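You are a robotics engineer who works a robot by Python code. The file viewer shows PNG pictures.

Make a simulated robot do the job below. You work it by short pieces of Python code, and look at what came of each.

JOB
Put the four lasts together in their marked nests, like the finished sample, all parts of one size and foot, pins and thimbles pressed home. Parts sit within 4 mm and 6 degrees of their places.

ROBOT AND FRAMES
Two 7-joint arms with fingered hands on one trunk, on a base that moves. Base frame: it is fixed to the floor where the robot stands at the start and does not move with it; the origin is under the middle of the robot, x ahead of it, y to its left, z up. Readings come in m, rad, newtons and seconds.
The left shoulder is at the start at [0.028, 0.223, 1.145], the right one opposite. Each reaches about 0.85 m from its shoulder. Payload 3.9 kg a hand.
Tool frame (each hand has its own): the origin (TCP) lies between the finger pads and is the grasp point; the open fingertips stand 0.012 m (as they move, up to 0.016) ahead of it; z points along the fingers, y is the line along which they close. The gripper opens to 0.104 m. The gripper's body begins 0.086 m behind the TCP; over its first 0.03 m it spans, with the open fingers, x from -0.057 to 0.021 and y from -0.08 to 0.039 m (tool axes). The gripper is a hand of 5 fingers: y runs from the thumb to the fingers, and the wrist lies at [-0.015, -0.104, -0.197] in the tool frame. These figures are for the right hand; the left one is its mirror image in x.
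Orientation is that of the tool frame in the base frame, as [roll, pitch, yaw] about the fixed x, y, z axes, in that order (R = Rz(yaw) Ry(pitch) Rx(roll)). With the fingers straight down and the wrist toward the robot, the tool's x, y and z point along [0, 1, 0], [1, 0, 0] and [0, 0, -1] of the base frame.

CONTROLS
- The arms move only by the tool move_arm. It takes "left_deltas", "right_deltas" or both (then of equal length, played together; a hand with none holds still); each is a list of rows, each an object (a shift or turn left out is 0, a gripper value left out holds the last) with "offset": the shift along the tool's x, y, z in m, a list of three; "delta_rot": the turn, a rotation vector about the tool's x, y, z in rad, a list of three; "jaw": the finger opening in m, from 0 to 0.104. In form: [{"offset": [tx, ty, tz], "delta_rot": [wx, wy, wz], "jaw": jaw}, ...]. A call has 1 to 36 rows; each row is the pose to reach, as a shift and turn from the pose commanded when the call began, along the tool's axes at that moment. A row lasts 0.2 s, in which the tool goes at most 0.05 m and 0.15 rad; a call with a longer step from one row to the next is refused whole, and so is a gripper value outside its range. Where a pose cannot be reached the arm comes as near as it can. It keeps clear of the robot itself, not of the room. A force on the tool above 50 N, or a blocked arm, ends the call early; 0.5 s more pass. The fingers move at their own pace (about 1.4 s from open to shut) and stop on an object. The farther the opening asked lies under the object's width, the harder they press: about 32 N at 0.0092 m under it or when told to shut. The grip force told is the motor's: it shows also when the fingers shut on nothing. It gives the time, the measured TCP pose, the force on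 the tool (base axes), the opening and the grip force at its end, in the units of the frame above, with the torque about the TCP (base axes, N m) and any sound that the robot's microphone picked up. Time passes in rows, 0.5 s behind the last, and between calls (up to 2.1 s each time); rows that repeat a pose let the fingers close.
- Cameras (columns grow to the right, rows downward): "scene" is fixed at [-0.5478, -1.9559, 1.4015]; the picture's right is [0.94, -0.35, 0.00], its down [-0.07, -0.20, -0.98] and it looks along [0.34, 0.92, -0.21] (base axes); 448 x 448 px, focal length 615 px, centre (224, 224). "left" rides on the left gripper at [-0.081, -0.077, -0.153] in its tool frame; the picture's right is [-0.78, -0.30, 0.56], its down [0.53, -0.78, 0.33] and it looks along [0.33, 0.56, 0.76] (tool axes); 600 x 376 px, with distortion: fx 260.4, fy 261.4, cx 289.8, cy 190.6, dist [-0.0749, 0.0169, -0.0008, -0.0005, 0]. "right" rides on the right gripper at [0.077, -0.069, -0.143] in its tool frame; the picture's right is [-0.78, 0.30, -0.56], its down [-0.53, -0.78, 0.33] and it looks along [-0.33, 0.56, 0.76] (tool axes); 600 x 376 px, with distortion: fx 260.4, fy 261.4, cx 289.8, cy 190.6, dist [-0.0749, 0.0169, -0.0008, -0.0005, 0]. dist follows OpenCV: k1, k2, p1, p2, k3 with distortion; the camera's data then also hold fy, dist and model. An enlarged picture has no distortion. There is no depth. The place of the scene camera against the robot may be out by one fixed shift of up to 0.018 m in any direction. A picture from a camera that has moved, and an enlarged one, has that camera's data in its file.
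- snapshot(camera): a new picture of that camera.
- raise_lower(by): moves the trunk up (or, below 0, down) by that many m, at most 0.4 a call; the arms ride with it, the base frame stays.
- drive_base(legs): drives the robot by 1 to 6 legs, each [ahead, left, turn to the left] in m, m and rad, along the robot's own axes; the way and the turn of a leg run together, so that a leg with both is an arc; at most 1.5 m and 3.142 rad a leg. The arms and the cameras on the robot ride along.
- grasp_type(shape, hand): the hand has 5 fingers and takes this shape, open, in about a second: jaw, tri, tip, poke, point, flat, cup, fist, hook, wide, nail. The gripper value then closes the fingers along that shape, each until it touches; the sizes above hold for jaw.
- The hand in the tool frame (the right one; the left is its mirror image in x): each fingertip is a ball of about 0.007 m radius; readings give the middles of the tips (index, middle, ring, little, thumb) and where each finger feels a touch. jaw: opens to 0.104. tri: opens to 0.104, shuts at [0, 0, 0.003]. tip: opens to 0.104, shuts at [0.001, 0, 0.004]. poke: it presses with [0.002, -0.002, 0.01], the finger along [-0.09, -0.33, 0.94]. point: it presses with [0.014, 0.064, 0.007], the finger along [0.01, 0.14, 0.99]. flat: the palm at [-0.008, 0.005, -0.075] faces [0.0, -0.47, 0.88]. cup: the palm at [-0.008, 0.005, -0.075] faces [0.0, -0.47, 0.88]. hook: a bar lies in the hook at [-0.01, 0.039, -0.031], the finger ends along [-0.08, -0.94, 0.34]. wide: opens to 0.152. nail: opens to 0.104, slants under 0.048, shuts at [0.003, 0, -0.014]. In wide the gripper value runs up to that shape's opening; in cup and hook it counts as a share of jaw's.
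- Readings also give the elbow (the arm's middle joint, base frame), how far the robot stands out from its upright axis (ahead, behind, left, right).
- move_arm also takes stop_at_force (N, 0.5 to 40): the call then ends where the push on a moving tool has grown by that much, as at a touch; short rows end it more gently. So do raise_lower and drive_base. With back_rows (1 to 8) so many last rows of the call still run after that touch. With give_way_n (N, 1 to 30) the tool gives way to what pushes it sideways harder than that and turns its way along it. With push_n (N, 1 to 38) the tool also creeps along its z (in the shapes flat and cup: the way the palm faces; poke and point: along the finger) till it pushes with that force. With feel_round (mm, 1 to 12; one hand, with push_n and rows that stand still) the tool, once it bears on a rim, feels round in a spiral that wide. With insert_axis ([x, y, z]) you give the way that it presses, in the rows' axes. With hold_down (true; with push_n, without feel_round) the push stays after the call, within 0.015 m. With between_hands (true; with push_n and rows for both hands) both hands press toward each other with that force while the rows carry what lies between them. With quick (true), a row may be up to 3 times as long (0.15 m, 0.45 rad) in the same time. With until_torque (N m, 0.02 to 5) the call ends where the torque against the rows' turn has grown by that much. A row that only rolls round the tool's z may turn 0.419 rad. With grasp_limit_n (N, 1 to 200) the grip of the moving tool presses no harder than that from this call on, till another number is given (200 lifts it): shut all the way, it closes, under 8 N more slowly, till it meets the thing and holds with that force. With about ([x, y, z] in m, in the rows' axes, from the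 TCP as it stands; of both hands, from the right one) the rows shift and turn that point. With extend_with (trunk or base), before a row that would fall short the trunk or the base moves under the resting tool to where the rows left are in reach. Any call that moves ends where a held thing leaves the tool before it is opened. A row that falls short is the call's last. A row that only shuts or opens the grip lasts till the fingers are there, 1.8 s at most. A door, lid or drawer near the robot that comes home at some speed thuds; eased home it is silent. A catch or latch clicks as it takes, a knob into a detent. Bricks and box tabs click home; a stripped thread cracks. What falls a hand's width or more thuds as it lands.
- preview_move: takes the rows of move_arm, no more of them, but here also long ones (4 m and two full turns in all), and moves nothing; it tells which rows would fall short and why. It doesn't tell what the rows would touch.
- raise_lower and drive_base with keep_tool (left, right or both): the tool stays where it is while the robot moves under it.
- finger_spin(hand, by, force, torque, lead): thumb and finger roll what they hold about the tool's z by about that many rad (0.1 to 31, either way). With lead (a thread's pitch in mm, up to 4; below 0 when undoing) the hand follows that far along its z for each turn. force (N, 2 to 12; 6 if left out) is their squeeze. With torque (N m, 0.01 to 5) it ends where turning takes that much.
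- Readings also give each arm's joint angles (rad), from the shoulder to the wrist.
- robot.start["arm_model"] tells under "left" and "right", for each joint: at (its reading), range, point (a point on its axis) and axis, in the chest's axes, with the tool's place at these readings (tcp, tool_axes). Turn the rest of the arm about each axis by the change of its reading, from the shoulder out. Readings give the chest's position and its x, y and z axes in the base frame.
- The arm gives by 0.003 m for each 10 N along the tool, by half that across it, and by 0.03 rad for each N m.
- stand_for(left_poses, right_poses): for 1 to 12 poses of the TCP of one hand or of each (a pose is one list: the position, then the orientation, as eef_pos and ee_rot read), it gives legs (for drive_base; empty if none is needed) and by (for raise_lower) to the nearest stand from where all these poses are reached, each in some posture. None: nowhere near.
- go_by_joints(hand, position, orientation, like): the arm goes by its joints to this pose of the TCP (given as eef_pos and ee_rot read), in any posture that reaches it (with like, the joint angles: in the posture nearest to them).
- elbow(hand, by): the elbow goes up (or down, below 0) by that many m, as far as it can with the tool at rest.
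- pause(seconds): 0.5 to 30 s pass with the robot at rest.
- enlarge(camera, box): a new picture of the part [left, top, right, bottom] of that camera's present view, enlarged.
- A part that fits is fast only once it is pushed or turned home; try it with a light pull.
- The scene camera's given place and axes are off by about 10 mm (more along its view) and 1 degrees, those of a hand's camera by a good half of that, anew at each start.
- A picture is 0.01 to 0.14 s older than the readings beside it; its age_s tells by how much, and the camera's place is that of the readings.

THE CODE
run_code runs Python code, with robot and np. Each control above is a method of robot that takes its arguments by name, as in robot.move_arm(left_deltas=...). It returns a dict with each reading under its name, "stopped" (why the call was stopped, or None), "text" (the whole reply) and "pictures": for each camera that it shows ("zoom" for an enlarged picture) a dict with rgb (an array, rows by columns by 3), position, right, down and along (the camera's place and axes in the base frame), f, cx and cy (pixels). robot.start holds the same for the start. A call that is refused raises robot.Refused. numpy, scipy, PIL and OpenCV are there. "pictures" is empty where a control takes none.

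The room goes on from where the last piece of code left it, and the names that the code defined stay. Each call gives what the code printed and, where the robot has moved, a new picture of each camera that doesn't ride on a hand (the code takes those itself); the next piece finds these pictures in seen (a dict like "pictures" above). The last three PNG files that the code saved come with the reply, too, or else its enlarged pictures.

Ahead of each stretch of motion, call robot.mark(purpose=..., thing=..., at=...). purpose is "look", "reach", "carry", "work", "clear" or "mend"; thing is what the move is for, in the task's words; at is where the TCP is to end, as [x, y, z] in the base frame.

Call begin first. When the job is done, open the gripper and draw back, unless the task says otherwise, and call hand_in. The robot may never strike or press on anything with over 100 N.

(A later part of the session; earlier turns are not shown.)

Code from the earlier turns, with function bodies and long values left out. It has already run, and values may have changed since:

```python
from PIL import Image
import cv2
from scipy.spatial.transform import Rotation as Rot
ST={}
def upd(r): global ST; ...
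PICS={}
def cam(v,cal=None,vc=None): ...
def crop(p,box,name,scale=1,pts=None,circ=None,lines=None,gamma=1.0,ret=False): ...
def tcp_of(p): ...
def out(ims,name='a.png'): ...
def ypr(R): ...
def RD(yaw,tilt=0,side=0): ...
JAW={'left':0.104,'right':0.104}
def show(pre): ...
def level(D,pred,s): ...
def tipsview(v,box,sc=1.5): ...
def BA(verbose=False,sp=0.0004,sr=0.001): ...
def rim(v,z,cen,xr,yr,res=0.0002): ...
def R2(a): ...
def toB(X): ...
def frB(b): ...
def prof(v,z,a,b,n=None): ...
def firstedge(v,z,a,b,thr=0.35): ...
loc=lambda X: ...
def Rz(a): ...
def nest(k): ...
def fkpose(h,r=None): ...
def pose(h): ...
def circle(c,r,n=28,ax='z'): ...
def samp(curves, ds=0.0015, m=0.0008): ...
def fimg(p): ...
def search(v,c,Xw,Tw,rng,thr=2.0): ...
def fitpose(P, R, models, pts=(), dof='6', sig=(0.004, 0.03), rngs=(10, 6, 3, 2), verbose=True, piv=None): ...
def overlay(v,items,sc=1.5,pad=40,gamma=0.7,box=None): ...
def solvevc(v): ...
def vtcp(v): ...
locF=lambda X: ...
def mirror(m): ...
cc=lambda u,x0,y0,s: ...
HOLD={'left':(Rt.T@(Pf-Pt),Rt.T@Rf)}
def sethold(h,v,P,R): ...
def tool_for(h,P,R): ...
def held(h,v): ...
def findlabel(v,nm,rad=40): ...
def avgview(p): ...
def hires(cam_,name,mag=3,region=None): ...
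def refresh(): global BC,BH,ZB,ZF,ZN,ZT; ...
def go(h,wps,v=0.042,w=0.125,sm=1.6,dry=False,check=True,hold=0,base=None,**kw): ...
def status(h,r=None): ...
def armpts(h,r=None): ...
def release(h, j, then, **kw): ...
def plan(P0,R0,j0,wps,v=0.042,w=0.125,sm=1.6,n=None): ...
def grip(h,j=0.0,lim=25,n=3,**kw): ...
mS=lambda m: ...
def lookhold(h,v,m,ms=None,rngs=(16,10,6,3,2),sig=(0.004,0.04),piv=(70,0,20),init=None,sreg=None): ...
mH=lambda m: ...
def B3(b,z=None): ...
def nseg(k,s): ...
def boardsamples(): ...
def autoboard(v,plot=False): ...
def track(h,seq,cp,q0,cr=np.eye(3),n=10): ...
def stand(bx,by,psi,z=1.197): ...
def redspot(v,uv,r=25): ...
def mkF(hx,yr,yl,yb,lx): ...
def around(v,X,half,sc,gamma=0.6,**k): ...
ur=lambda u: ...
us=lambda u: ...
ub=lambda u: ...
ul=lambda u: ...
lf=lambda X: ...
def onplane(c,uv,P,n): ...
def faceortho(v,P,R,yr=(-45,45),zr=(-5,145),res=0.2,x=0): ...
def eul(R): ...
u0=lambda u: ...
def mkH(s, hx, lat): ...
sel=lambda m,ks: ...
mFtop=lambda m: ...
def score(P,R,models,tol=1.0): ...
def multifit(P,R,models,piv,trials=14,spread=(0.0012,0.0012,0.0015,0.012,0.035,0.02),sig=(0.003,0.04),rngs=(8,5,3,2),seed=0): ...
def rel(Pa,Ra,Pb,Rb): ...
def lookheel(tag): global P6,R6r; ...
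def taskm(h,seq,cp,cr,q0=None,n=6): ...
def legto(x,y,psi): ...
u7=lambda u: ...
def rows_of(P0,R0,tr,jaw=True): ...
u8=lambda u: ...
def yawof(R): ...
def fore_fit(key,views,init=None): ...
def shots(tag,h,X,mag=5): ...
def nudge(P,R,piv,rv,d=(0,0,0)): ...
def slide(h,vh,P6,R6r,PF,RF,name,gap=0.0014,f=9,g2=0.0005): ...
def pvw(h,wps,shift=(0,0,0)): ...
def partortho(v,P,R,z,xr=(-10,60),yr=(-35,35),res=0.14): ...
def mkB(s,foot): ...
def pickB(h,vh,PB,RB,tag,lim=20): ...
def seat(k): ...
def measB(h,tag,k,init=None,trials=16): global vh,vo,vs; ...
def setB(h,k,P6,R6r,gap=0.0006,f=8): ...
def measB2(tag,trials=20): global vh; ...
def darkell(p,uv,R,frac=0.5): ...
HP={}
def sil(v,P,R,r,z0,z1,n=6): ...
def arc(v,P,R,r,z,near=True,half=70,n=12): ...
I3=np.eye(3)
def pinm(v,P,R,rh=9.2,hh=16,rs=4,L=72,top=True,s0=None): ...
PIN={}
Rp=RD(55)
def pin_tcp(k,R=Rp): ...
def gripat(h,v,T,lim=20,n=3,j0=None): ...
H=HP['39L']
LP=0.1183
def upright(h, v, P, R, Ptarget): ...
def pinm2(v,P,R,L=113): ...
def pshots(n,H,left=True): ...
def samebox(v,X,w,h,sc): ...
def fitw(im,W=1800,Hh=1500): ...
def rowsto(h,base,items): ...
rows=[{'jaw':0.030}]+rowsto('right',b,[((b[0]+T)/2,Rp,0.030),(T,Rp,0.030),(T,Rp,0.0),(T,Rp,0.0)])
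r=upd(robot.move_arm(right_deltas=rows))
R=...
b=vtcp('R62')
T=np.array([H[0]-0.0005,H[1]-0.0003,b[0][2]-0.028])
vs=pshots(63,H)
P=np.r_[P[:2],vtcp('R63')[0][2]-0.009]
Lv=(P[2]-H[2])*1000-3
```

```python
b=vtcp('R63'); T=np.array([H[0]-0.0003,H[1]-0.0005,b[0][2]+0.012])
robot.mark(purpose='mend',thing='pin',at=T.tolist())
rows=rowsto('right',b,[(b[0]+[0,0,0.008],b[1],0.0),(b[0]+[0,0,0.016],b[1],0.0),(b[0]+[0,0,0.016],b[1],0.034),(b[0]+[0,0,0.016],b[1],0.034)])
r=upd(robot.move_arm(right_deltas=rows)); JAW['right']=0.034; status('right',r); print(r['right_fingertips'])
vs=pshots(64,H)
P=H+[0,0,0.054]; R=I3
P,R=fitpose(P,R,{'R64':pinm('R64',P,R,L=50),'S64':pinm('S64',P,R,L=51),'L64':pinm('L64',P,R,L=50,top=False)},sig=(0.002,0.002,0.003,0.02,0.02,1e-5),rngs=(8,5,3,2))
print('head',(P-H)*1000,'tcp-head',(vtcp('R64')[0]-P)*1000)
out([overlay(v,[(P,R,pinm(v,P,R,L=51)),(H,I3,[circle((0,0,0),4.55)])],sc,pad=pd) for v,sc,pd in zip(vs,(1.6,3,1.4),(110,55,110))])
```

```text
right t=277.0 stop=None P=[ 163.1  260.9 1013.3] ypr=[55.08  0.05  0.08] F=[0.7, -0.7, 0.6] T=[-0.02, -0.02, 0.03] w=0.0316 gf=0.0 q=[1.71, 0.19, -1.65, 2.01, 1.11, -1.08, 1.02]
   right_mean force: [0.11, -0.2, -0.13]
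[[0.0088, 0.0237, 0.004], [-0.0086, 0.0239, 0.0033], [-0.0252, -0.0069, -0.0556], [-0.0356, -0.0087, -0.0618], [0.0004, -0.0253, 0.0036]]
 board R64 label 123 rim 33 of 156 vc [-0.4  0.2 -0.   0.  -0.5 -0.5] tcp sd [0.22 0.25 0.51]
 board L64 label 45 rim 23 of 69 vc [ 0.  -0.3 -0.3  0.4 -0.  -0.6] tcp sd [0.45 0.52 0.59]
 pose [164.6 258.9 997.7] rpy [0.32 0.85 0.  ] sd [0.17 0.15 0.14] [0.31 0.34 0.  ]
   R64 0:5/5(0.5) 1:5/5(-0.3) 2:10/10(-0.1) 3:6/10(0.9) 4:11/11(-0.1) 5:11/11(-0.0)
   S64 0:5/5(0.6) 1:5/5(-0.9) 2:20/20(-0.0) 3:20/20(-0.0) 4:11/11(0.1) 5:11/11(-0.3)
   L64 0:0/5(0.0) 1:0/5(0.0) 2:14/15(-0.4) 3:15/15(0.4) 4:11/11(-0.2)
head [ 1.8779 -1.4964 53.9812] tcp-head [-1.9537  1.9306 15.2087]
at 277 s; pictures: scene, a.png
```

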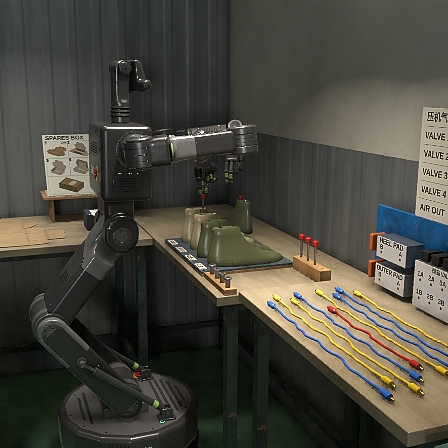

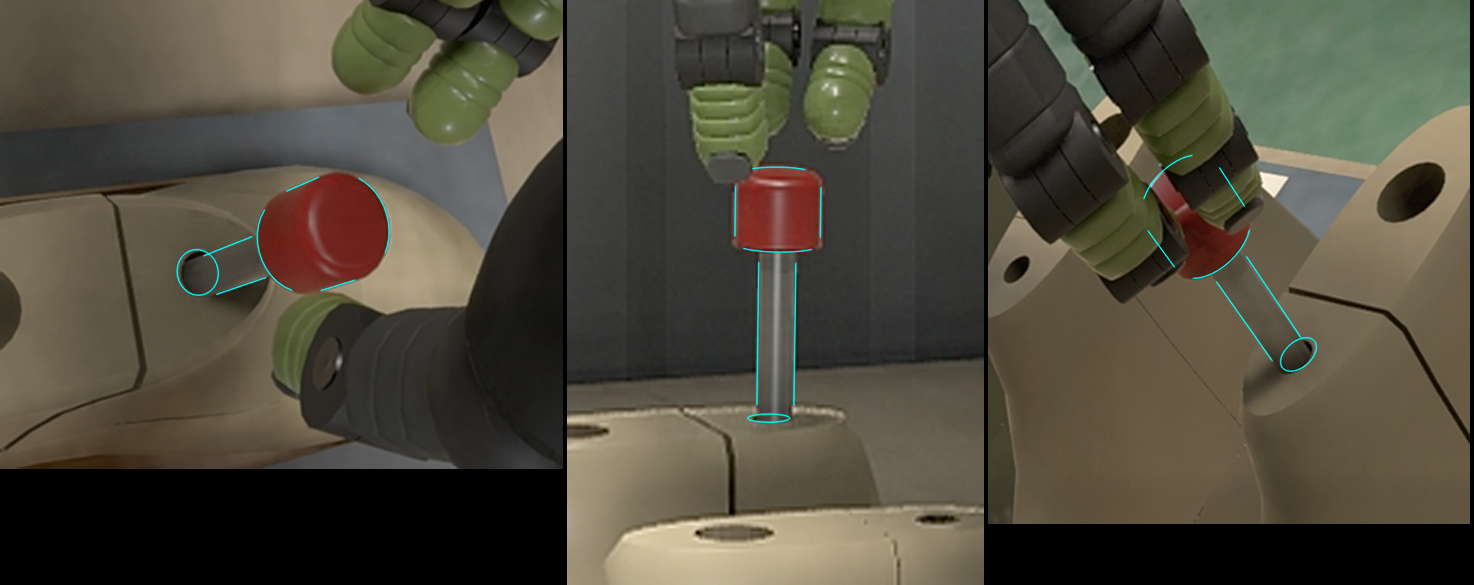

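```python
def head_tcp(P,R=Rp,dz=0.0047): return P+[0,0,-dz]-R@np.array([-0.0007,0.0003,0.0033])
T=head_tcp(P); b=vtcp('R64')
robot.mark(purpose='reach',thing='pin',at=T.tolist())
rows=rowsto('right',b,[(np.r_[T[:2],T[2]+0.008],Rp,0.034),(T,Rp,0.034),(T,Rp,0.029),(T,Rp,0.0),(T,Rp,0.0),(T,Rp,0.0)])
r=upd(robot.move_arm(right_deltas=rows,grasp_limit_n=22)); JAW['right']=0.0; status('right',r); print(r['right_fingertips'])
vs=pshots(65,H)
P,R=fitpose(P,R,{'R65':pinm('R65',P,R,L=50)[2:],'S65':sil('S65',P,R,4,-20,-51),'L65':sil('L65',P,R,4,-26,-50)},sig=(0.001,0.001,0.0005,0.01,0.01,1e-5),rngs=(5,3,2))
print('head',(P-H)*1000); sethold('right','R65',P,R)
out([overlay(v,[(P,R,pinm(v,P,R,L=51)),(H,I3,[circle((0,0,0),4.55)])],sc,pad=pd) for v,sc,pd in zip(vs,(1.6,3,1.4),(110,55,110))])
```

```text
right t=279.7 stop=None P=[164.7 258.6 997.8] ypr=[55.15 -0.06  0.05] F=[-0.6, 0.0, 0.2] T=[0.06, -0.03, 0.05] w=0.0082 gf=21.9 q=[1.68, 0.2, -1.68, 2.02, 1.06, -1.06, 1.03]
   right_mean force: [-0.32, 0.22, 0.3] | right_touch: [[0.0056, 0.0074, 0.004], [-0.0055, 0.0085, 0.0061], -, -, [-0.0004, -0.0077, 0.003]]
[[0.0087, 0.0124, 0.0042], [-0.0096, 0.0123, 0.0041], [-0.0235, -0.0074, -0.0611], [-0.0361, -0.0082, -0.0661], [-0.0002, -0.0117, 0.0028]]
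 board R65 label 121 rim 39 of 167 vc [-0.8  0.2 -0.1  0.  -0.9 -0.3] tcp sd [0.21 0.23 0.5 ]
 board L65 label 46 rim 23 of 70 vc [ 0.  -0.4 -0.3  0.4 -0.  -0.6] tcp sd [0.45 0.53 0.6 ]
 pose [164.8 259.2 997.7] rpy [0.29 0.79 0.  ] sd [0.25 0.25 0.3 ] [0.38 0.4  0.  ]
   R65 0:10/10(-0.1) 1:3/10(0.9) 2:9/11(-0.4) 3:11/11(0.0)
   S65 0:20/20(-0.0) 1:20/20(0.0)
   L65 0:12/15(-0.5) 1:15/15(0.2)
head [ 2.0207 -1.1851 53.9132]
 hold [-0.4  0.9 -0.4]
at 280 s; pictures: scene, a.png
```

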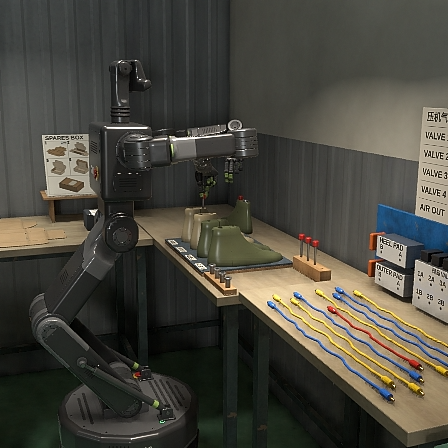

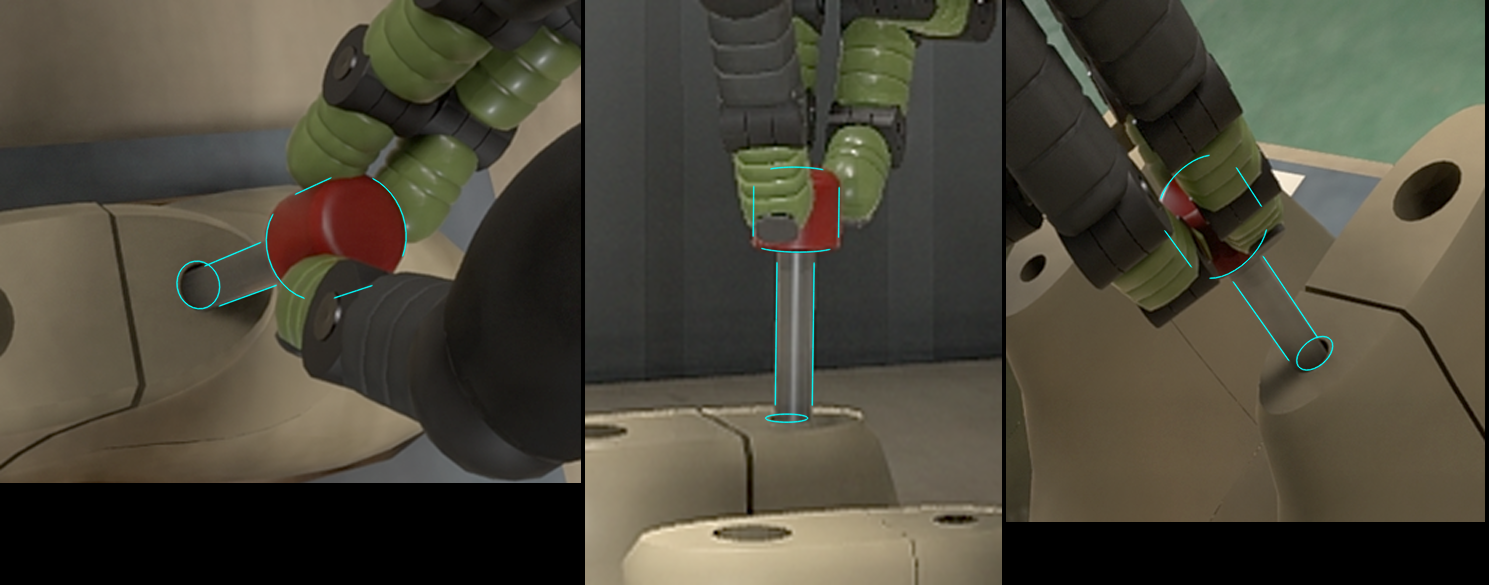

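```python
def pushrows(h,v,dxy,d1,d2,s1=0.003,s2=0.0013,hold=0):
    b=vtcp(v); zs=list(np.linspace(0,d1,int(np.ceil(d1/s1))+1)[1:])+list(d1+np.linspace(0,d2,int(np.ceil(d2/s2))+1)[1:]); zs+=[zs[-1]]*hold
    return [dict(offset=(b[1].T@np.r_[np.array(dxy)*min(1,z/0.02),-z]).tolist()) for z in zs]
robot.mark(purpose='work',thing='pin',at=(H+[0,0,0.016]).tolist())
rows=pushrows('right','R65',(-0.0013,-0.0002),0.039,0.011,hold=2); print(len(rows))
r=upd(robot.move_arm(right_deltas=rows,stop_at_force=24)); status('right',r); print(r['right_fingertips'])
vs=pshots(66,H)
P,R=held('right','R66'); print('head',(P-H)*1000)
P=H+[0,0,0.016]
out([overlay(v,[(P,I3,pinm(v,P,I3,L=17)[:2]+pinm(v,P,I3,L=17)[4:])],sc,pad=pd) for v,sc,pd in zip(vs,(1.6,4,1.6),(120,55,120))])
```

```text
24
right t=284.6 stop=None P=[163.1 260.9 956.6] ypr=[55.17 -0.7  -0.04] F=[-0.6, -1.9, 22.0] T=[0.0, -0.02, -0.01] w=0.0095 gf=21.8 q=[1.58, 0.19, -1.73, 2.0, 0.93, -1.04, 1.06]
   right_mean force: [-0.6, -2.14, 21.65] | right_touch: [[0.0062, 0.0084, 0.0043], [-0.0048, 0.0075, 0.0064], -, -, [0.0011, -0.0081, 0.0037]] | heard: snap
[[0.0088, 0.0113, 0.0046], [-0.0085, 0.011, 0.0037], [-0.0246, -0.0037, -0.0663], [-0.0374, -0.0054, -0.071], [0.0001, -0.0136, 0.0024]]
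 board R66 label 110 rim 34 of 145 vc [ 0.3  0.6 -0.5 -0.3 -0.2 -0.5] tcp sd [0.17 0.19 0.49]
 board L66 label 36 rim 23 of 59 vc [ 0.3  0.2 -0.  -0.4  0.3 -0.3] tcp sd [0.46 0.54 0.6 ]
head [ 1.1056  0.2244 13.4514]
at 285 s; pictures: scene, a.png
```

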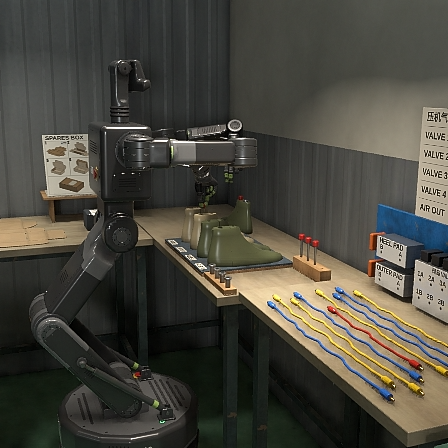

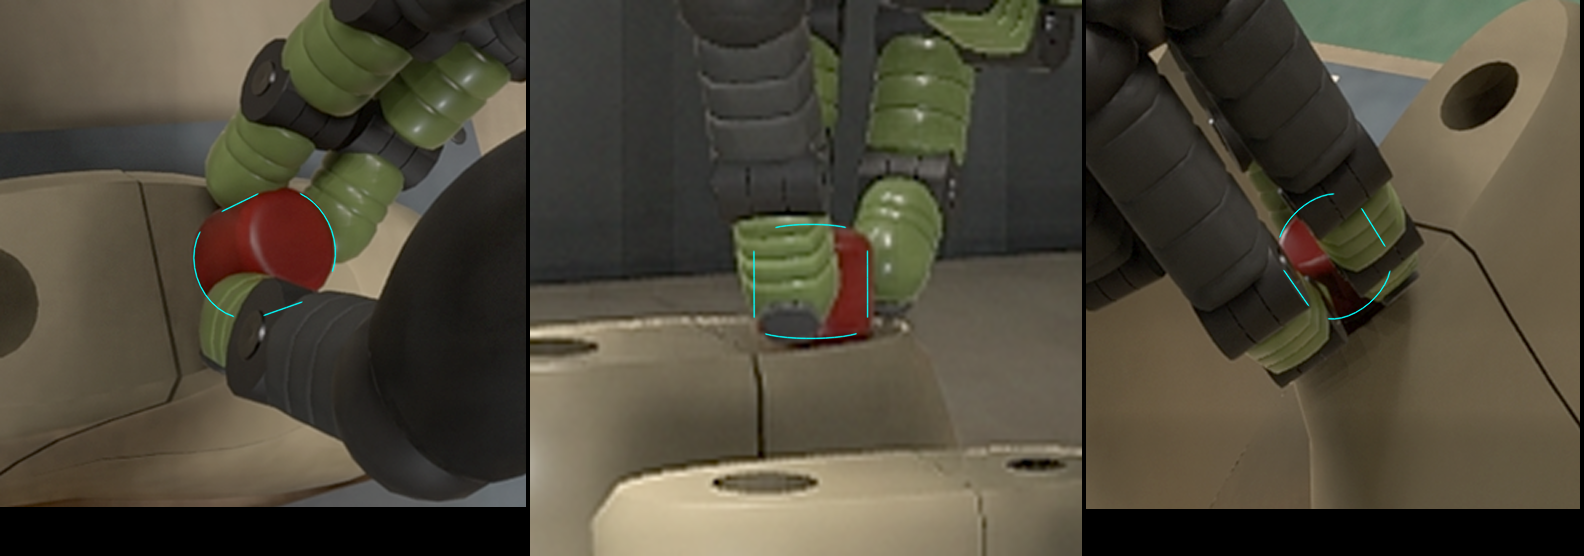

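```python
def leave(h,cmd,lift,j,wps,**kw):
    # cmd: commanded pose now. ease off, open, then go on
    P0,R0=cmd; P1=P0+[0,0,lift]; tr=plan(P1,R0,j,wps,**kw)
    rows=rowsto(h,cmd,[(P1,R0,JAW[h]),(P1,R0,j)]+[(p,r,jj) for p,r,jj in tr])
    if len(rows)>36: raise Exception('too many rows %d'%len(rows))
    pv=robot.preview_move(**{h+'_deltas':rows})
    if 'every row is in reach' not in pv['text']: print(pv['text']); raise Exception('preview failed')
    r=upd(robot.move_arm(**{h+'_deltas':rows})); JAW[h]=tr[-1][2]; P,R=status(h,r); print('   err mm',((P-tr[-1][0])*1000).round(1),len(rows)); return r
b=vtcp('R65'); cmd=(b[0]+[-0.0013,-0.0002,-0.05],b[1])
def rack_tcp(k): return head_tcp(np.r_[PIN[k][0][:2],0.9219],dz=0.0046)
T=rack_tcp('pin3')
robot.mark(purpose='reach',thing='pin',at=T.tolist())
leave('right',cmd,0.007,0.035,[(H+[0,0,0.05],Rp,0.035,0.025),(np.array([0.25,0.08,1.0]),Rp,0.035),(T+[-0.005,0.01,0.055],Rp,0.035),(T+[0,0,0.022],Rp,0.035,0.025),(T,Rp,0.035,0.013)],sm=1.0)
hires('right','R67'); autoboard('R67'); hires('scene','S67',6,[290,215,340,285]); hires('left','L67',4,[100,0,400,220]); autoboard('L67')
print((vtcp('R67')[0]-T)*1000)
P,R=PIN['pin3']; Ph=H+[0,0,0.016]
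out([overlay('R67',[(P,R,pinm('R67',P,R))],2,pad=110),overlay('S67',[(P,R,pinm('S67',P,R))],2.5,pad=60),overlay('L67',[(Ph,I3,pinm('L67',Ph,I3,L=17)[:2]+pinm('L67',Ph,I3,L=17)[4:])],1.5,pad=170)])
```

```text
right t=291.0 stop=None P=[ 369.5 -275.1  920.5] ypr=[55.11 -0.07  0.05] F=[0.6, 0.4, 0.0] T=[0.01, 0.0, 0.03] w=0.0366 gf=0.1 q=[1.44, 1.05, -1.59, 1.1, 2.16, -1.04, -1.12]
   err mm [ 0.   0.1 -0.1] 22
 board R67 label 0 rim 25 of 25 vc [ 0.1 -0.7 -0.1  0.4 -0.   0.5] tcp sd [0.83 0.49 0.71]
 board L67 label 48 rim 33 of 82 vc [ 0.3 -0.2 -0.  -0.1  0.6 -0.4] tcp sd [0.44 0.44 0.57]
[0.0367 0.7116 0.2184]
at 291 s; pictures: scene, a.png
```

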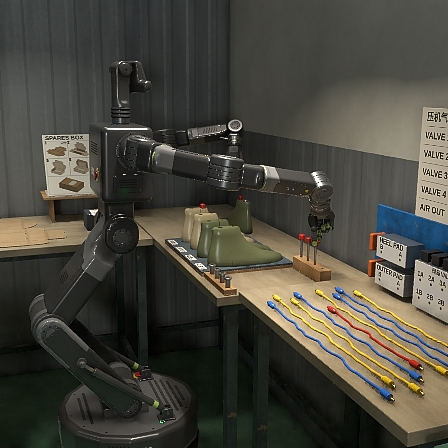

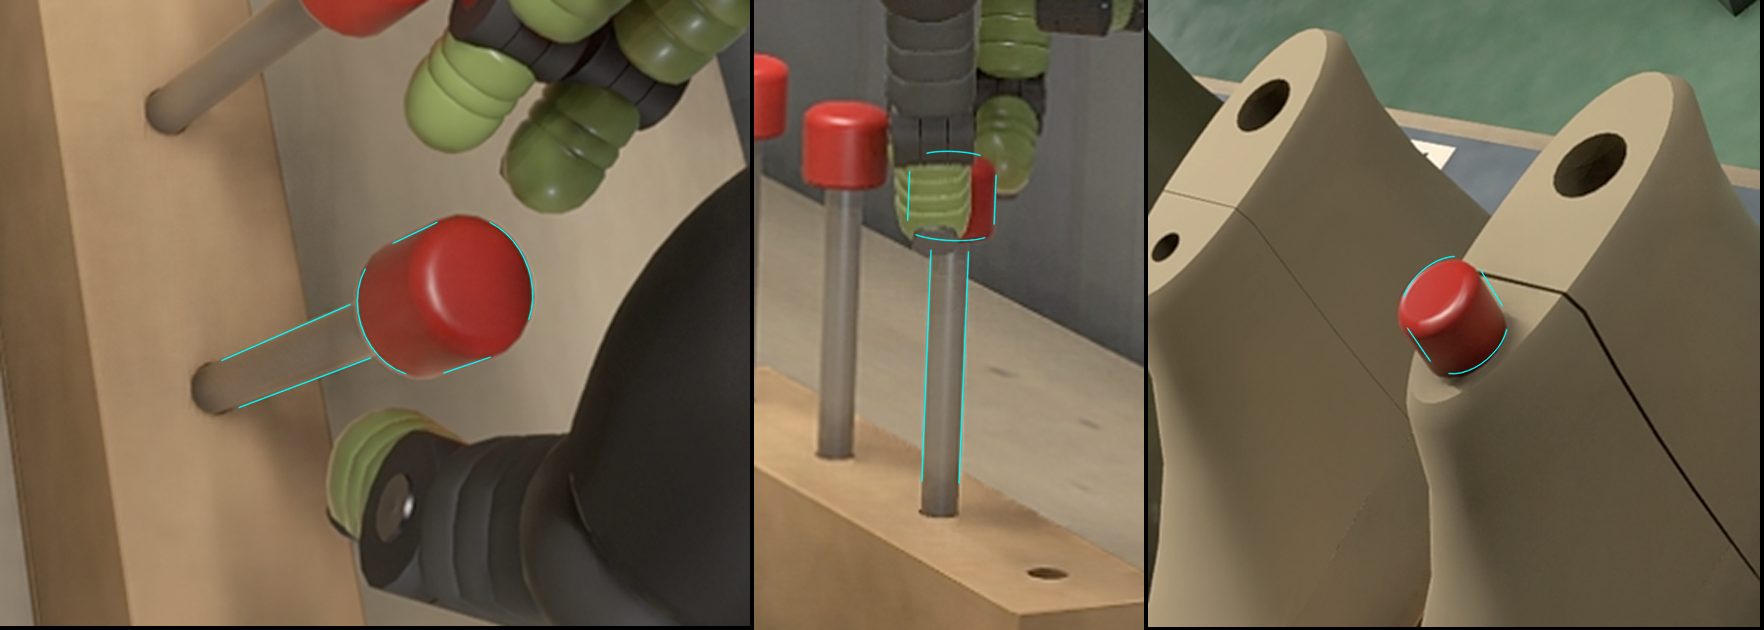

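```python
def pin_fetch(v,T,k,n):
    global H
    r=gripat('right',v,T,lim=22,n=4)
    assert r['right_gripper_force']>8 and r['right_grip_width']>0.005
    H=HP[k]; Pc=T; Rb=vtcp(v)[1]
    robot.mark(purpose='carry',thing='pin',at=(H+[0,0,0.132]).tolist())
    mid=Pc+(H-Pc)*0.35; mid[2]=1.098
    d=(H-Pc)[:2]; d/=np.linalg.norm(d)
    go('right',[(Pc+[0,0,0.05],Rp,None,0.018),(Pc+[-0.005,0,0.14],Rp,None),(mid,Rp,None),(H+np.r_[-0.045*d,0.150],Rp,None),(H+[0,0,0.133],Rp,None,0.02)],base=(Pc,Rb),sm=1.2)
    vs=pshots(n,H)
    Pt,Rt=vtcp(vs[0]); P=Pt+Rt@np.array([-0.0015,0.0003,-0.0012]); R=Rot.from_rotvec([-0.005,0.015,0]).as_matrix()
    P,R=fitpose(P,R,{v:pinm2(v,P,R) for v in vs},sig=(0.002,0.002,0.001,0.03,0.03,1e-5),rngs=(10,6,4,3,2))
    print('tip',(P+R@[0,0,-LP]-H)*1000,'head',(P-H)*1000); sethold('right',vs[0],P,R)
    out([overlay(v,[(P,R,pinm2(v,P,R)),(H,I3,[circle((0,0,0),4.55)])],sc,pad=35) for v,sc in zip(vs,(2,3,1.6))])
    return vs,P,R
vs,P,R=pin_fetch('R67',T,'39R',68)
```

```text
corr [-0.4 -0.6  0.2]
right t=293.5 stop=None P=[ 369.7 -275.1  920. ] ypr=[55.11 -0.1   0.06] F=[-0.2, 0.7, 0.3] T=[0.04, -0.03, 0.0] w=0.0095 gf=21.8 q=[1.43, 1.05, -1.59, 1.1, 2.16, -1.04, -1.12]
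   right_mean force: [0.47, 0.01, 0.36] | right_touch: [[0.005, 0.0095, 0.0049], [-0.0069, 0.009, 0.0051], -, -, [-0.0009, -0.0079, 0.0031]]
   tips [[7.9, 11.9, 3.8], [-10.7, 12.5, 3.0], [-25.0, -7.1, -61.6], [-35.7, -7.4, -68.3], [0.6, -12.3, 2.1]]
right t=298.5 stop=None P=[ 163.5  145.9 1074.5] ypr=[55.03  0.08 -0.11] F=[-0.4, 1.0, -1.0] T=[0.02, -0.03, -0.03] w=0.0092 gf=21.4 q=[1.93, 0.58, -1.65, 2.24, 1.39, -1.0, 0.84]
   right_touch: [[0.0059, 0.0086, 0.0037], [-0.0072, 0.0094, 0.0039], -, -, [-0.0024, -0.0067, 0.0022]]
   err mm [ 1.3  0.  -2.2] deg [-0.13 -0.04  0.03]
 board R68 label 231 rim 74 of 313 vc [-0.4 -0.1 -0.6  0.2 -0.7  0.1] tcp sd [0.27 0.29 0.31]
 board L68 label 49 rim 31 of 80 vc [-0.1 -0.4 -0.1  0.  -0.  -1.2] tcp sd [0.44 0.45 0.57]
 pose [ 166.1  146.6 1076. ] rpy [-2.22  1.41 -0.04] sd [0.16 0.17 0.22] [0.15 0.13 0.  ]
   R68 0:54/55(-0.3) 1:47/55(0.3) 2:8/11(-0.4) 3:11/11(0.0)
   S68 0:55/55(-0.1) 1:55/55(-0.6) 2:5/5(-0.1)
   L68 0:55/55(-0.6) 1:55/55(-0.5) 2:5/5(0.8)
tip [ 1.0401 -3.7988 14.0751] head [  3.9432   0.7894 132.2505]
 hold [-2.4  2.5 -1.2]
at 298 s; pictures: scene, a.png
```

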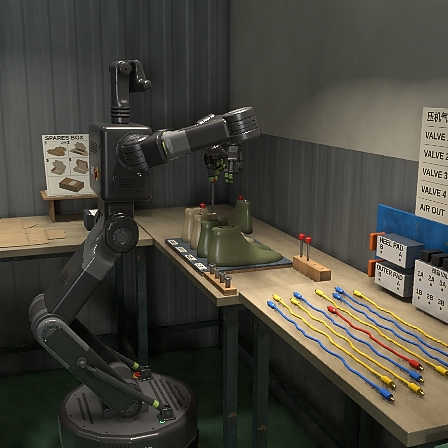

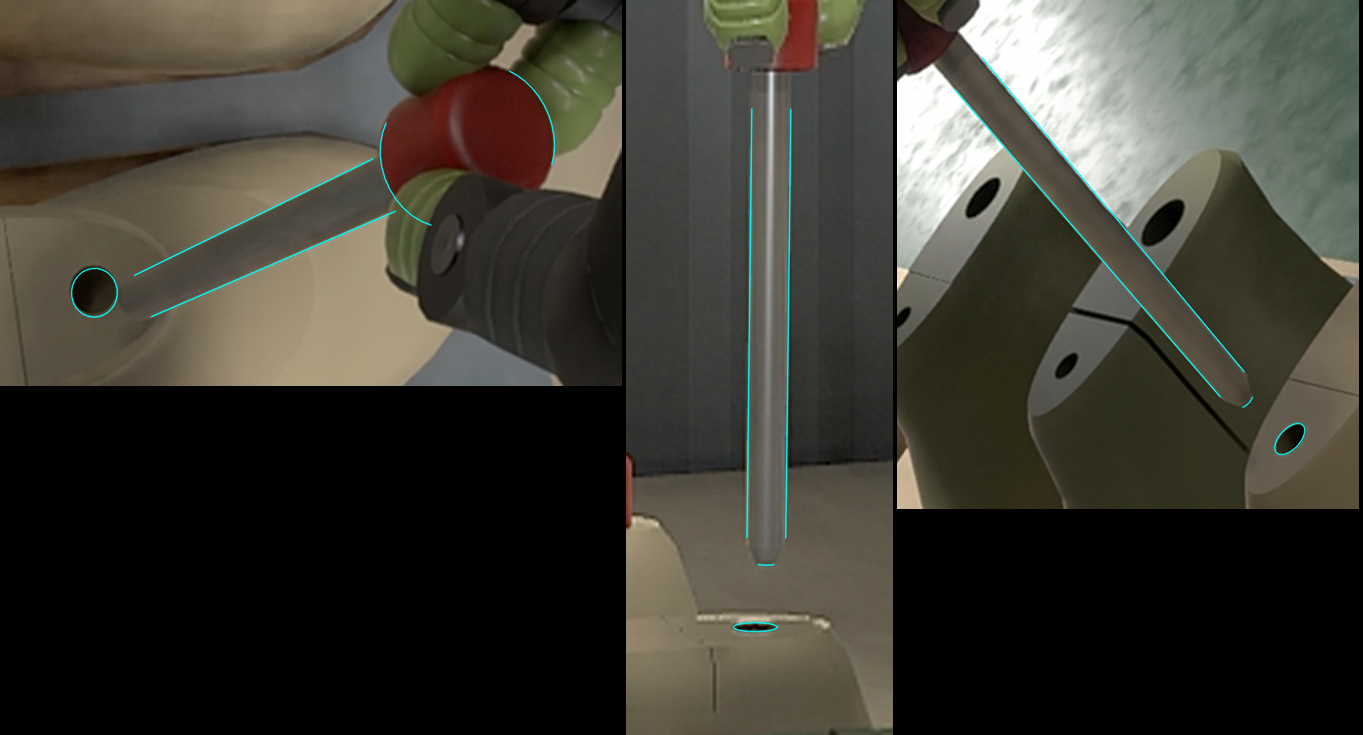

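```python
def pin_enter(v,P,R,n,depth=0.034):
    b=vtcp(v); T,Rt=upright('right',v,P,R,H+[0,0,LP]); z0=b[0][2]-T[2]
    robot.mark(purpose='work',thing='pin',at=(T-[0,0,depth]).tolist())
    Rh=Rot.from_rotvec(Rot.from_matrix(Rt@b[1].T).as_rotvec()*0.6).as_matrix()@b[1]
    it=[(np.r_[(b[0]*0.4+T*0.6)[:2],T[2]+(z0+0.008)/2],Rh,0.0),(T+[0,0,0.007],Rt,0.0),(T+[0,0,0.004],Rt,0.0),(T+[0,0,0.001],Rt,0.0)]+[(T-[0,0,d],Rt,0.0) for d in np.r_[0.002,np.linspace(0.006,depth,7)]]
    rows=rowsto('right',b,it)
    for x in rows: x.pop('jaw')
    r=upd(robot.move_arm(right_deltas=rows,stop_at_force=4.5)); status('right',r)
    vs=pshots(n,H); P,R=held('right',vs[0]); Lv=(P[2]-H[2])*1000-3
    P,R=fitpose(P,R,{vs[0]:pinm(vs[0],P,R,L=Lv-2)[2:],vs[1]:sil(vs[1],P,R,4,-20,-Lv),vs[2]:sil(vs[2],P,R,4,-26,-Lv+2)},sig=(0.001,0.001,0.0005,0.015,0.015,1e-5),rngs=(5,3,2))
    print('head',(P-H)*1000,'at top',(P+R@[0,0,-(P[2]-H[2])]-H)*1000); sethold('right',vs[0],P,R)
    out([overlay(v,[(P,R,pinm(v,P,R,L=Lv)),(H,I3,[circle((0,0,0),4.55)])],sc,pad=pd) for v,sc,pd in zip(vs,(1.5,3,1.5),(90,45,80))])
    return vs,P,R
vs,P,R=pin_enter(vs[0],P,R,69)
```

```text
right t=300.4 stop=stopped in row 7 (right hand): the force on the tool changed by as much as was asked; the commanded pose now lies on the row's line, as far along as the tool got P=[ 160.   146.3 1060.7] ypr=[55.03 -2.68 -0.32] F=[-0.9, -0.3, 0.4] T=[0.0, 0.03, 0.03] w=0.0083 gf=22.1 q=[1.88, 0.6, -1.67, 2.29, 1.26, -0.98, 0.91]
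   right_touch: [[0.0063, 0.0073, 0.0039], [-0.0036, 0.0099, 0.0064], -, -, [-0.0011, -0.0067, 0.0035]] | stopped in row 7 (right hand): the force on the tool changed by as much as was asked; the commanded pose now lies on the row's line, as far along as the tool got
 board R69 label 215 rim 74 of 305 vc [-0.4  0.2 -0.4  0.3 -0.7 -0.5] tcp sd [0.26 0.28 0.32]
 board L69 label 49 rim 29 of 78 vc [-0.1 -0.4 -0.1  0.1  0.  -1.1] tcp sd [0.44 0.45 0.58]
 pose [ 161.3  147.2 1061.7] rpy [ 1.33 -1.27 -0.02] sd [0.29 0.17 0.33] [0.14 0.26 0.  ]
   R69 0:52/55(-0.2) 1:46/55(0.3) 2:7/11(-0.4) 3:11/11(-0.0)
   S69 0:1/60(-1.8) 1:32/60(0.8)
   L69 0:7/55(0.9) 1:2/55(0.4)
head [ -0.9179   1.3485 117.9255] at top [1.7029 4.0772 0.0607]
 hold [-1.   1.9 -0.9]
at 300 s; pictures: scene, a.png
```

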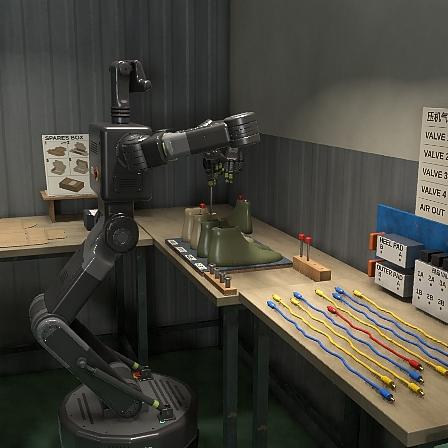

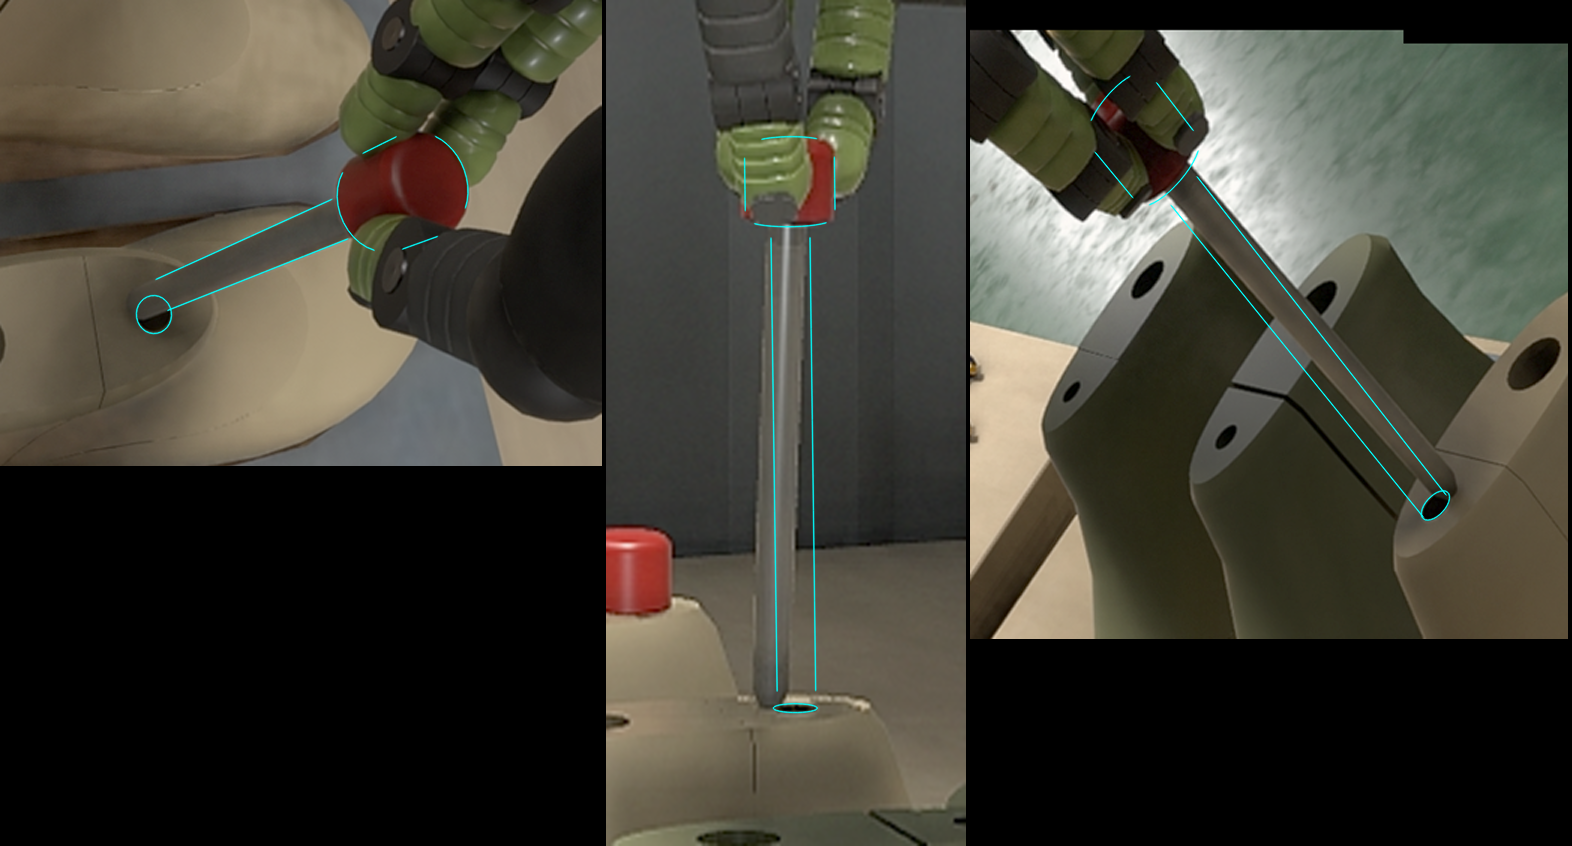

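```python
P=H+[-0.001,0.0013,0.118]; a=np.array([0.003,-0.002,0.118]); a/=np.linalg.norm(a); R=Rot.from_rotvec(np.cross([0,0,1],a)).as_matrix()
P,R=fitpose(P,R,{v:pinm2(v,P,R) for v in vs},sig=(0.002,0.002,0.001,0.03,0.03,1e-5),rngs=(10,6,4,3,2))
print('tip',(P+R@[0,0,-LP]-H)*1000,'head',(P-H)*1000); sethold('right',vs[0],P,R)
print('axis in tool',np.degrees(HOLD['right'][1][:,2]), ST['right_fingertips'])
for v in ('R68','R69'): print(v,PICS[v]['tips'].tolist(), PICS[v].get('age_s'))
def headcrop(v,sc=2.5):
    return crop(cam(v),[780,620,1080,880],None,sc,ret=True,gamma=0.6)
out([overlay(v,[(P,R,pinm2(v,P,R)),(H,I3,[circle((0,0,0),4.55)])],sc,pad=35) for v,sc in zip(vs,(2,3,1.6))])
out([headcrop('R68',3),headcrop('R69',3)],'b.png')
```

```text
pose [ 161.6  147.2 1061.8] rpy [0.71 1.89 0.  ] sd [0.16 0.17 0.21] [0.13 0.13 0.  ]
   R69 0:53/55(-0.4) 1:47/55(0.6) 2:9/11(-0.2) 3:11/11(-0.1)
   S69 0:54/55(-0.3) 1:53/55(-0.3) 2:5/5(0.0)
   L69 0:54/55(-0.2) 1:54/55(-0.3) 2:5/5(1.1)
tip [-4.4631  2.8449 -0.2021] head [ -0.568    1.3718 118.0246]
 hold [-1.2  2.1 -1. ]
axis in tool [ -2.2425   3.1633 -57.1644] [[0.0104, 0.0104, 0.0026], [-0.0075, 0.0131, 0.005], [-0.0253, -0.0048, -0.0648], [-0.0379, -0.0046, -0.0708], [-0.0008, -0.0118, 0.0032]]
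R68 [[0.0086, 0.0114, 0.0037], [-0.0105, 0.0119, 0.0042], [-0.0253, -0.0048, -0.0648], [-0.0379, -0.0046, -0.0708], [-0.0013, -0.0104, 0.002]] None
R69 [[0.0104, 0.0104, 0.0026], [-0.0075, 0.0131, 0.005], [-0.0253, -0.0048, -0.0648], [-0.0379, -0.0046, -0.0708], [-0.0008, -0.0118, 0.0032]] None
at 300 s; pictures: a.png, b.png
```

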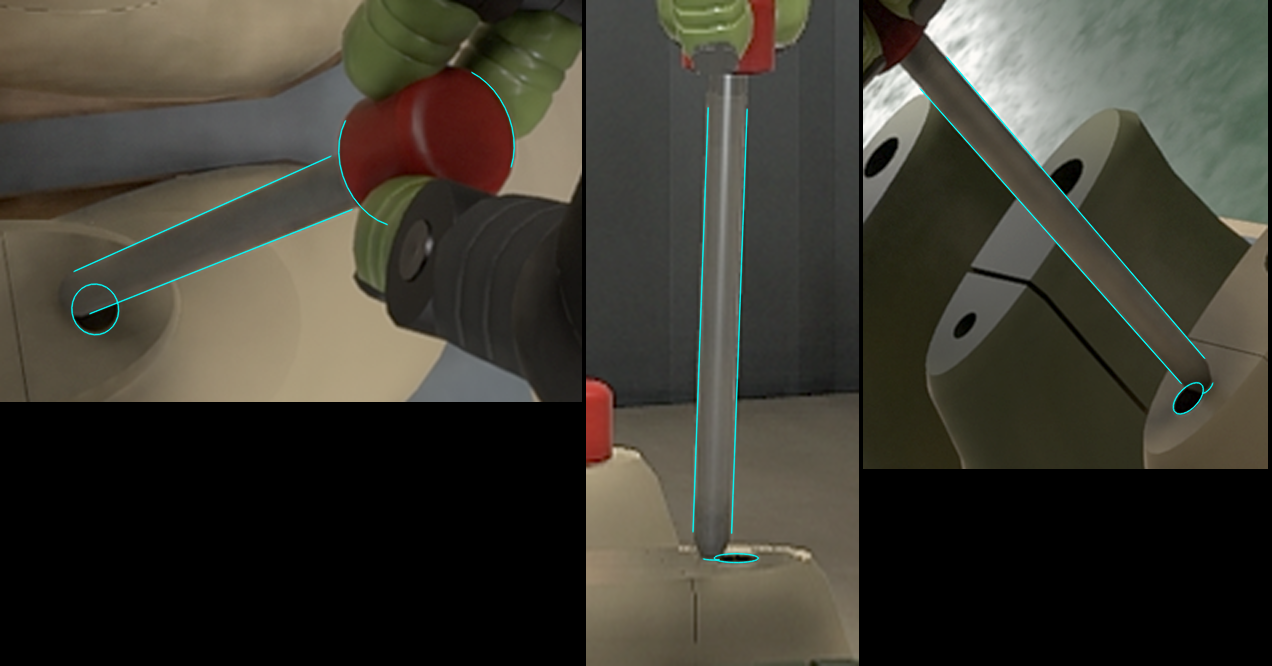

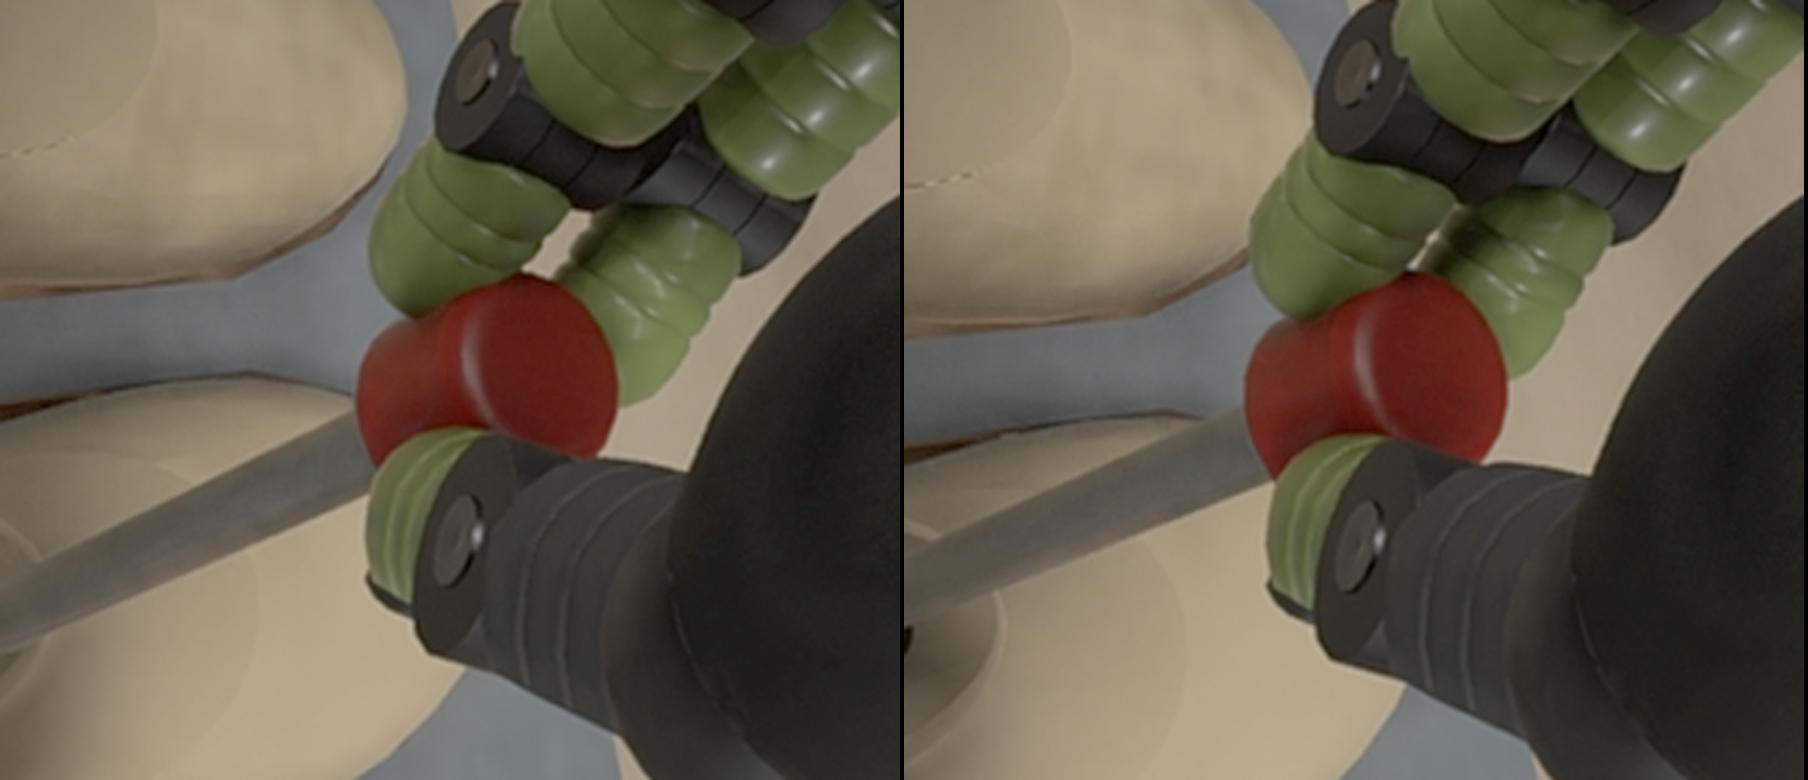

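```python
def pin_align(v,P,R,n,h=0.0025,up=0.0):
    b=vtcp(v); T,Rt=upright('right',v,P,R,H+[0,0,LP+h])
    it=([(b[0]+[0,0,up],b[1],0)] if up else [])
    if b[0][2]-T[2]>0.006: it+=[((b[0]+T)/2,Rot.from_rotvec(Rot.from_matrix(Rt@b[1].T).as_rotvec()*0.6).as_matrix()@b[1],0)]
    it+=[(T,Rt,0)]
    rows=rowsto('right',b,it)
    for x in rows: x.pop('jaw')
    r=upd(robot.move_arm(right_deltas=rows)); status('right',r); print(r['right_fingertips'])
    vs=pshots(n,H); P,R=held('right',vs[0])
    P,R=fitpose(P,R,{v:pinm2(v,P,R) for v in vs},sig=(0.002,0.002,0.001,0.03,0.03,1e-5),rngs=(12,8,4,3,2))
    print('tip',(P+R@[0,0,-LP]-H)*1000,'head',(P-H)*1000); sethold('right',vs[0],P,R)
    out([overlay(v,[(P,R,pinm2(v,P,R)),(H,I3,[circle((0,0,0),4.55)])],sc,pad=35) for v,sc in zip(vs,(2,3,1.6))])
    return vs,P,R
robot.mark(purpose='mend',thing='pin',at=(H+[0,0,LP+0.001]).tolist())
vs,P,R=pin_align(vs[0],P,R,70,up=0.003)
```

```text
right t=301.2 stop=None P=[ 159.3  144.5 1062.6] ypr=[55.07 -3.01 -1.87] F=[0.4, 0.0, 0.4] T=[0.0, -0.03, 0.05] w=0.0082 gf=22.0 q=[1.89, 0.6, -1.67, 2.31, 1.24, -0.99, 0.92]
   right_touch: [[0.006, 0.008, 0.0042], [-0.0076, 0.0093, 0.0063], -, -, [-0.0015, -0.007, 0.0028]]
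[[0.0093, 0.0107, 0.0037], [-0.01, 0.0116, 0.0035], [-0.0253, -0.0048, -0.0648], [-0.0379, -0.0046, -0.0708], [0.0006, -0.0114, 0.0038]]
 board R70 label 217 rim 75 of 312 vc [ 0.2 -0.1 -0.3  0.6 -0.  -0.4] tcp sd [0.26 0.28 0.31]
 board L70 label 49 rim 31 of 80 vc [-0.1 -0.5 -0.2  0.1 -0.  -1.1] tcp sd [0.44 0.44 0.57]
 pose [ 162.   145.9 1064.1] rpy [-2.44 -1.75 -0.02] sd [0.2  0.18 0.25] [0.14 0.15 0.  ]
   R70 0:52/55(-0.3) 1:55/55(0.2) 2:7/11(-0.6) 3:11/11(0.0)
   S70 0:54/55(-0.4) 1:54/55(-0.5) 2:5/5(-0.2)
   L70 0:54/55(-0.4) 1:54/55(-0.6) 2:5/5(1.1)
tip [ 3.4318 -5.0401  2.2274] head [ -0.1839   0.0013 120.3646]
 hold [-1.6  2.7 -1. ]
at 301 s; pictures: scene, a.png
```

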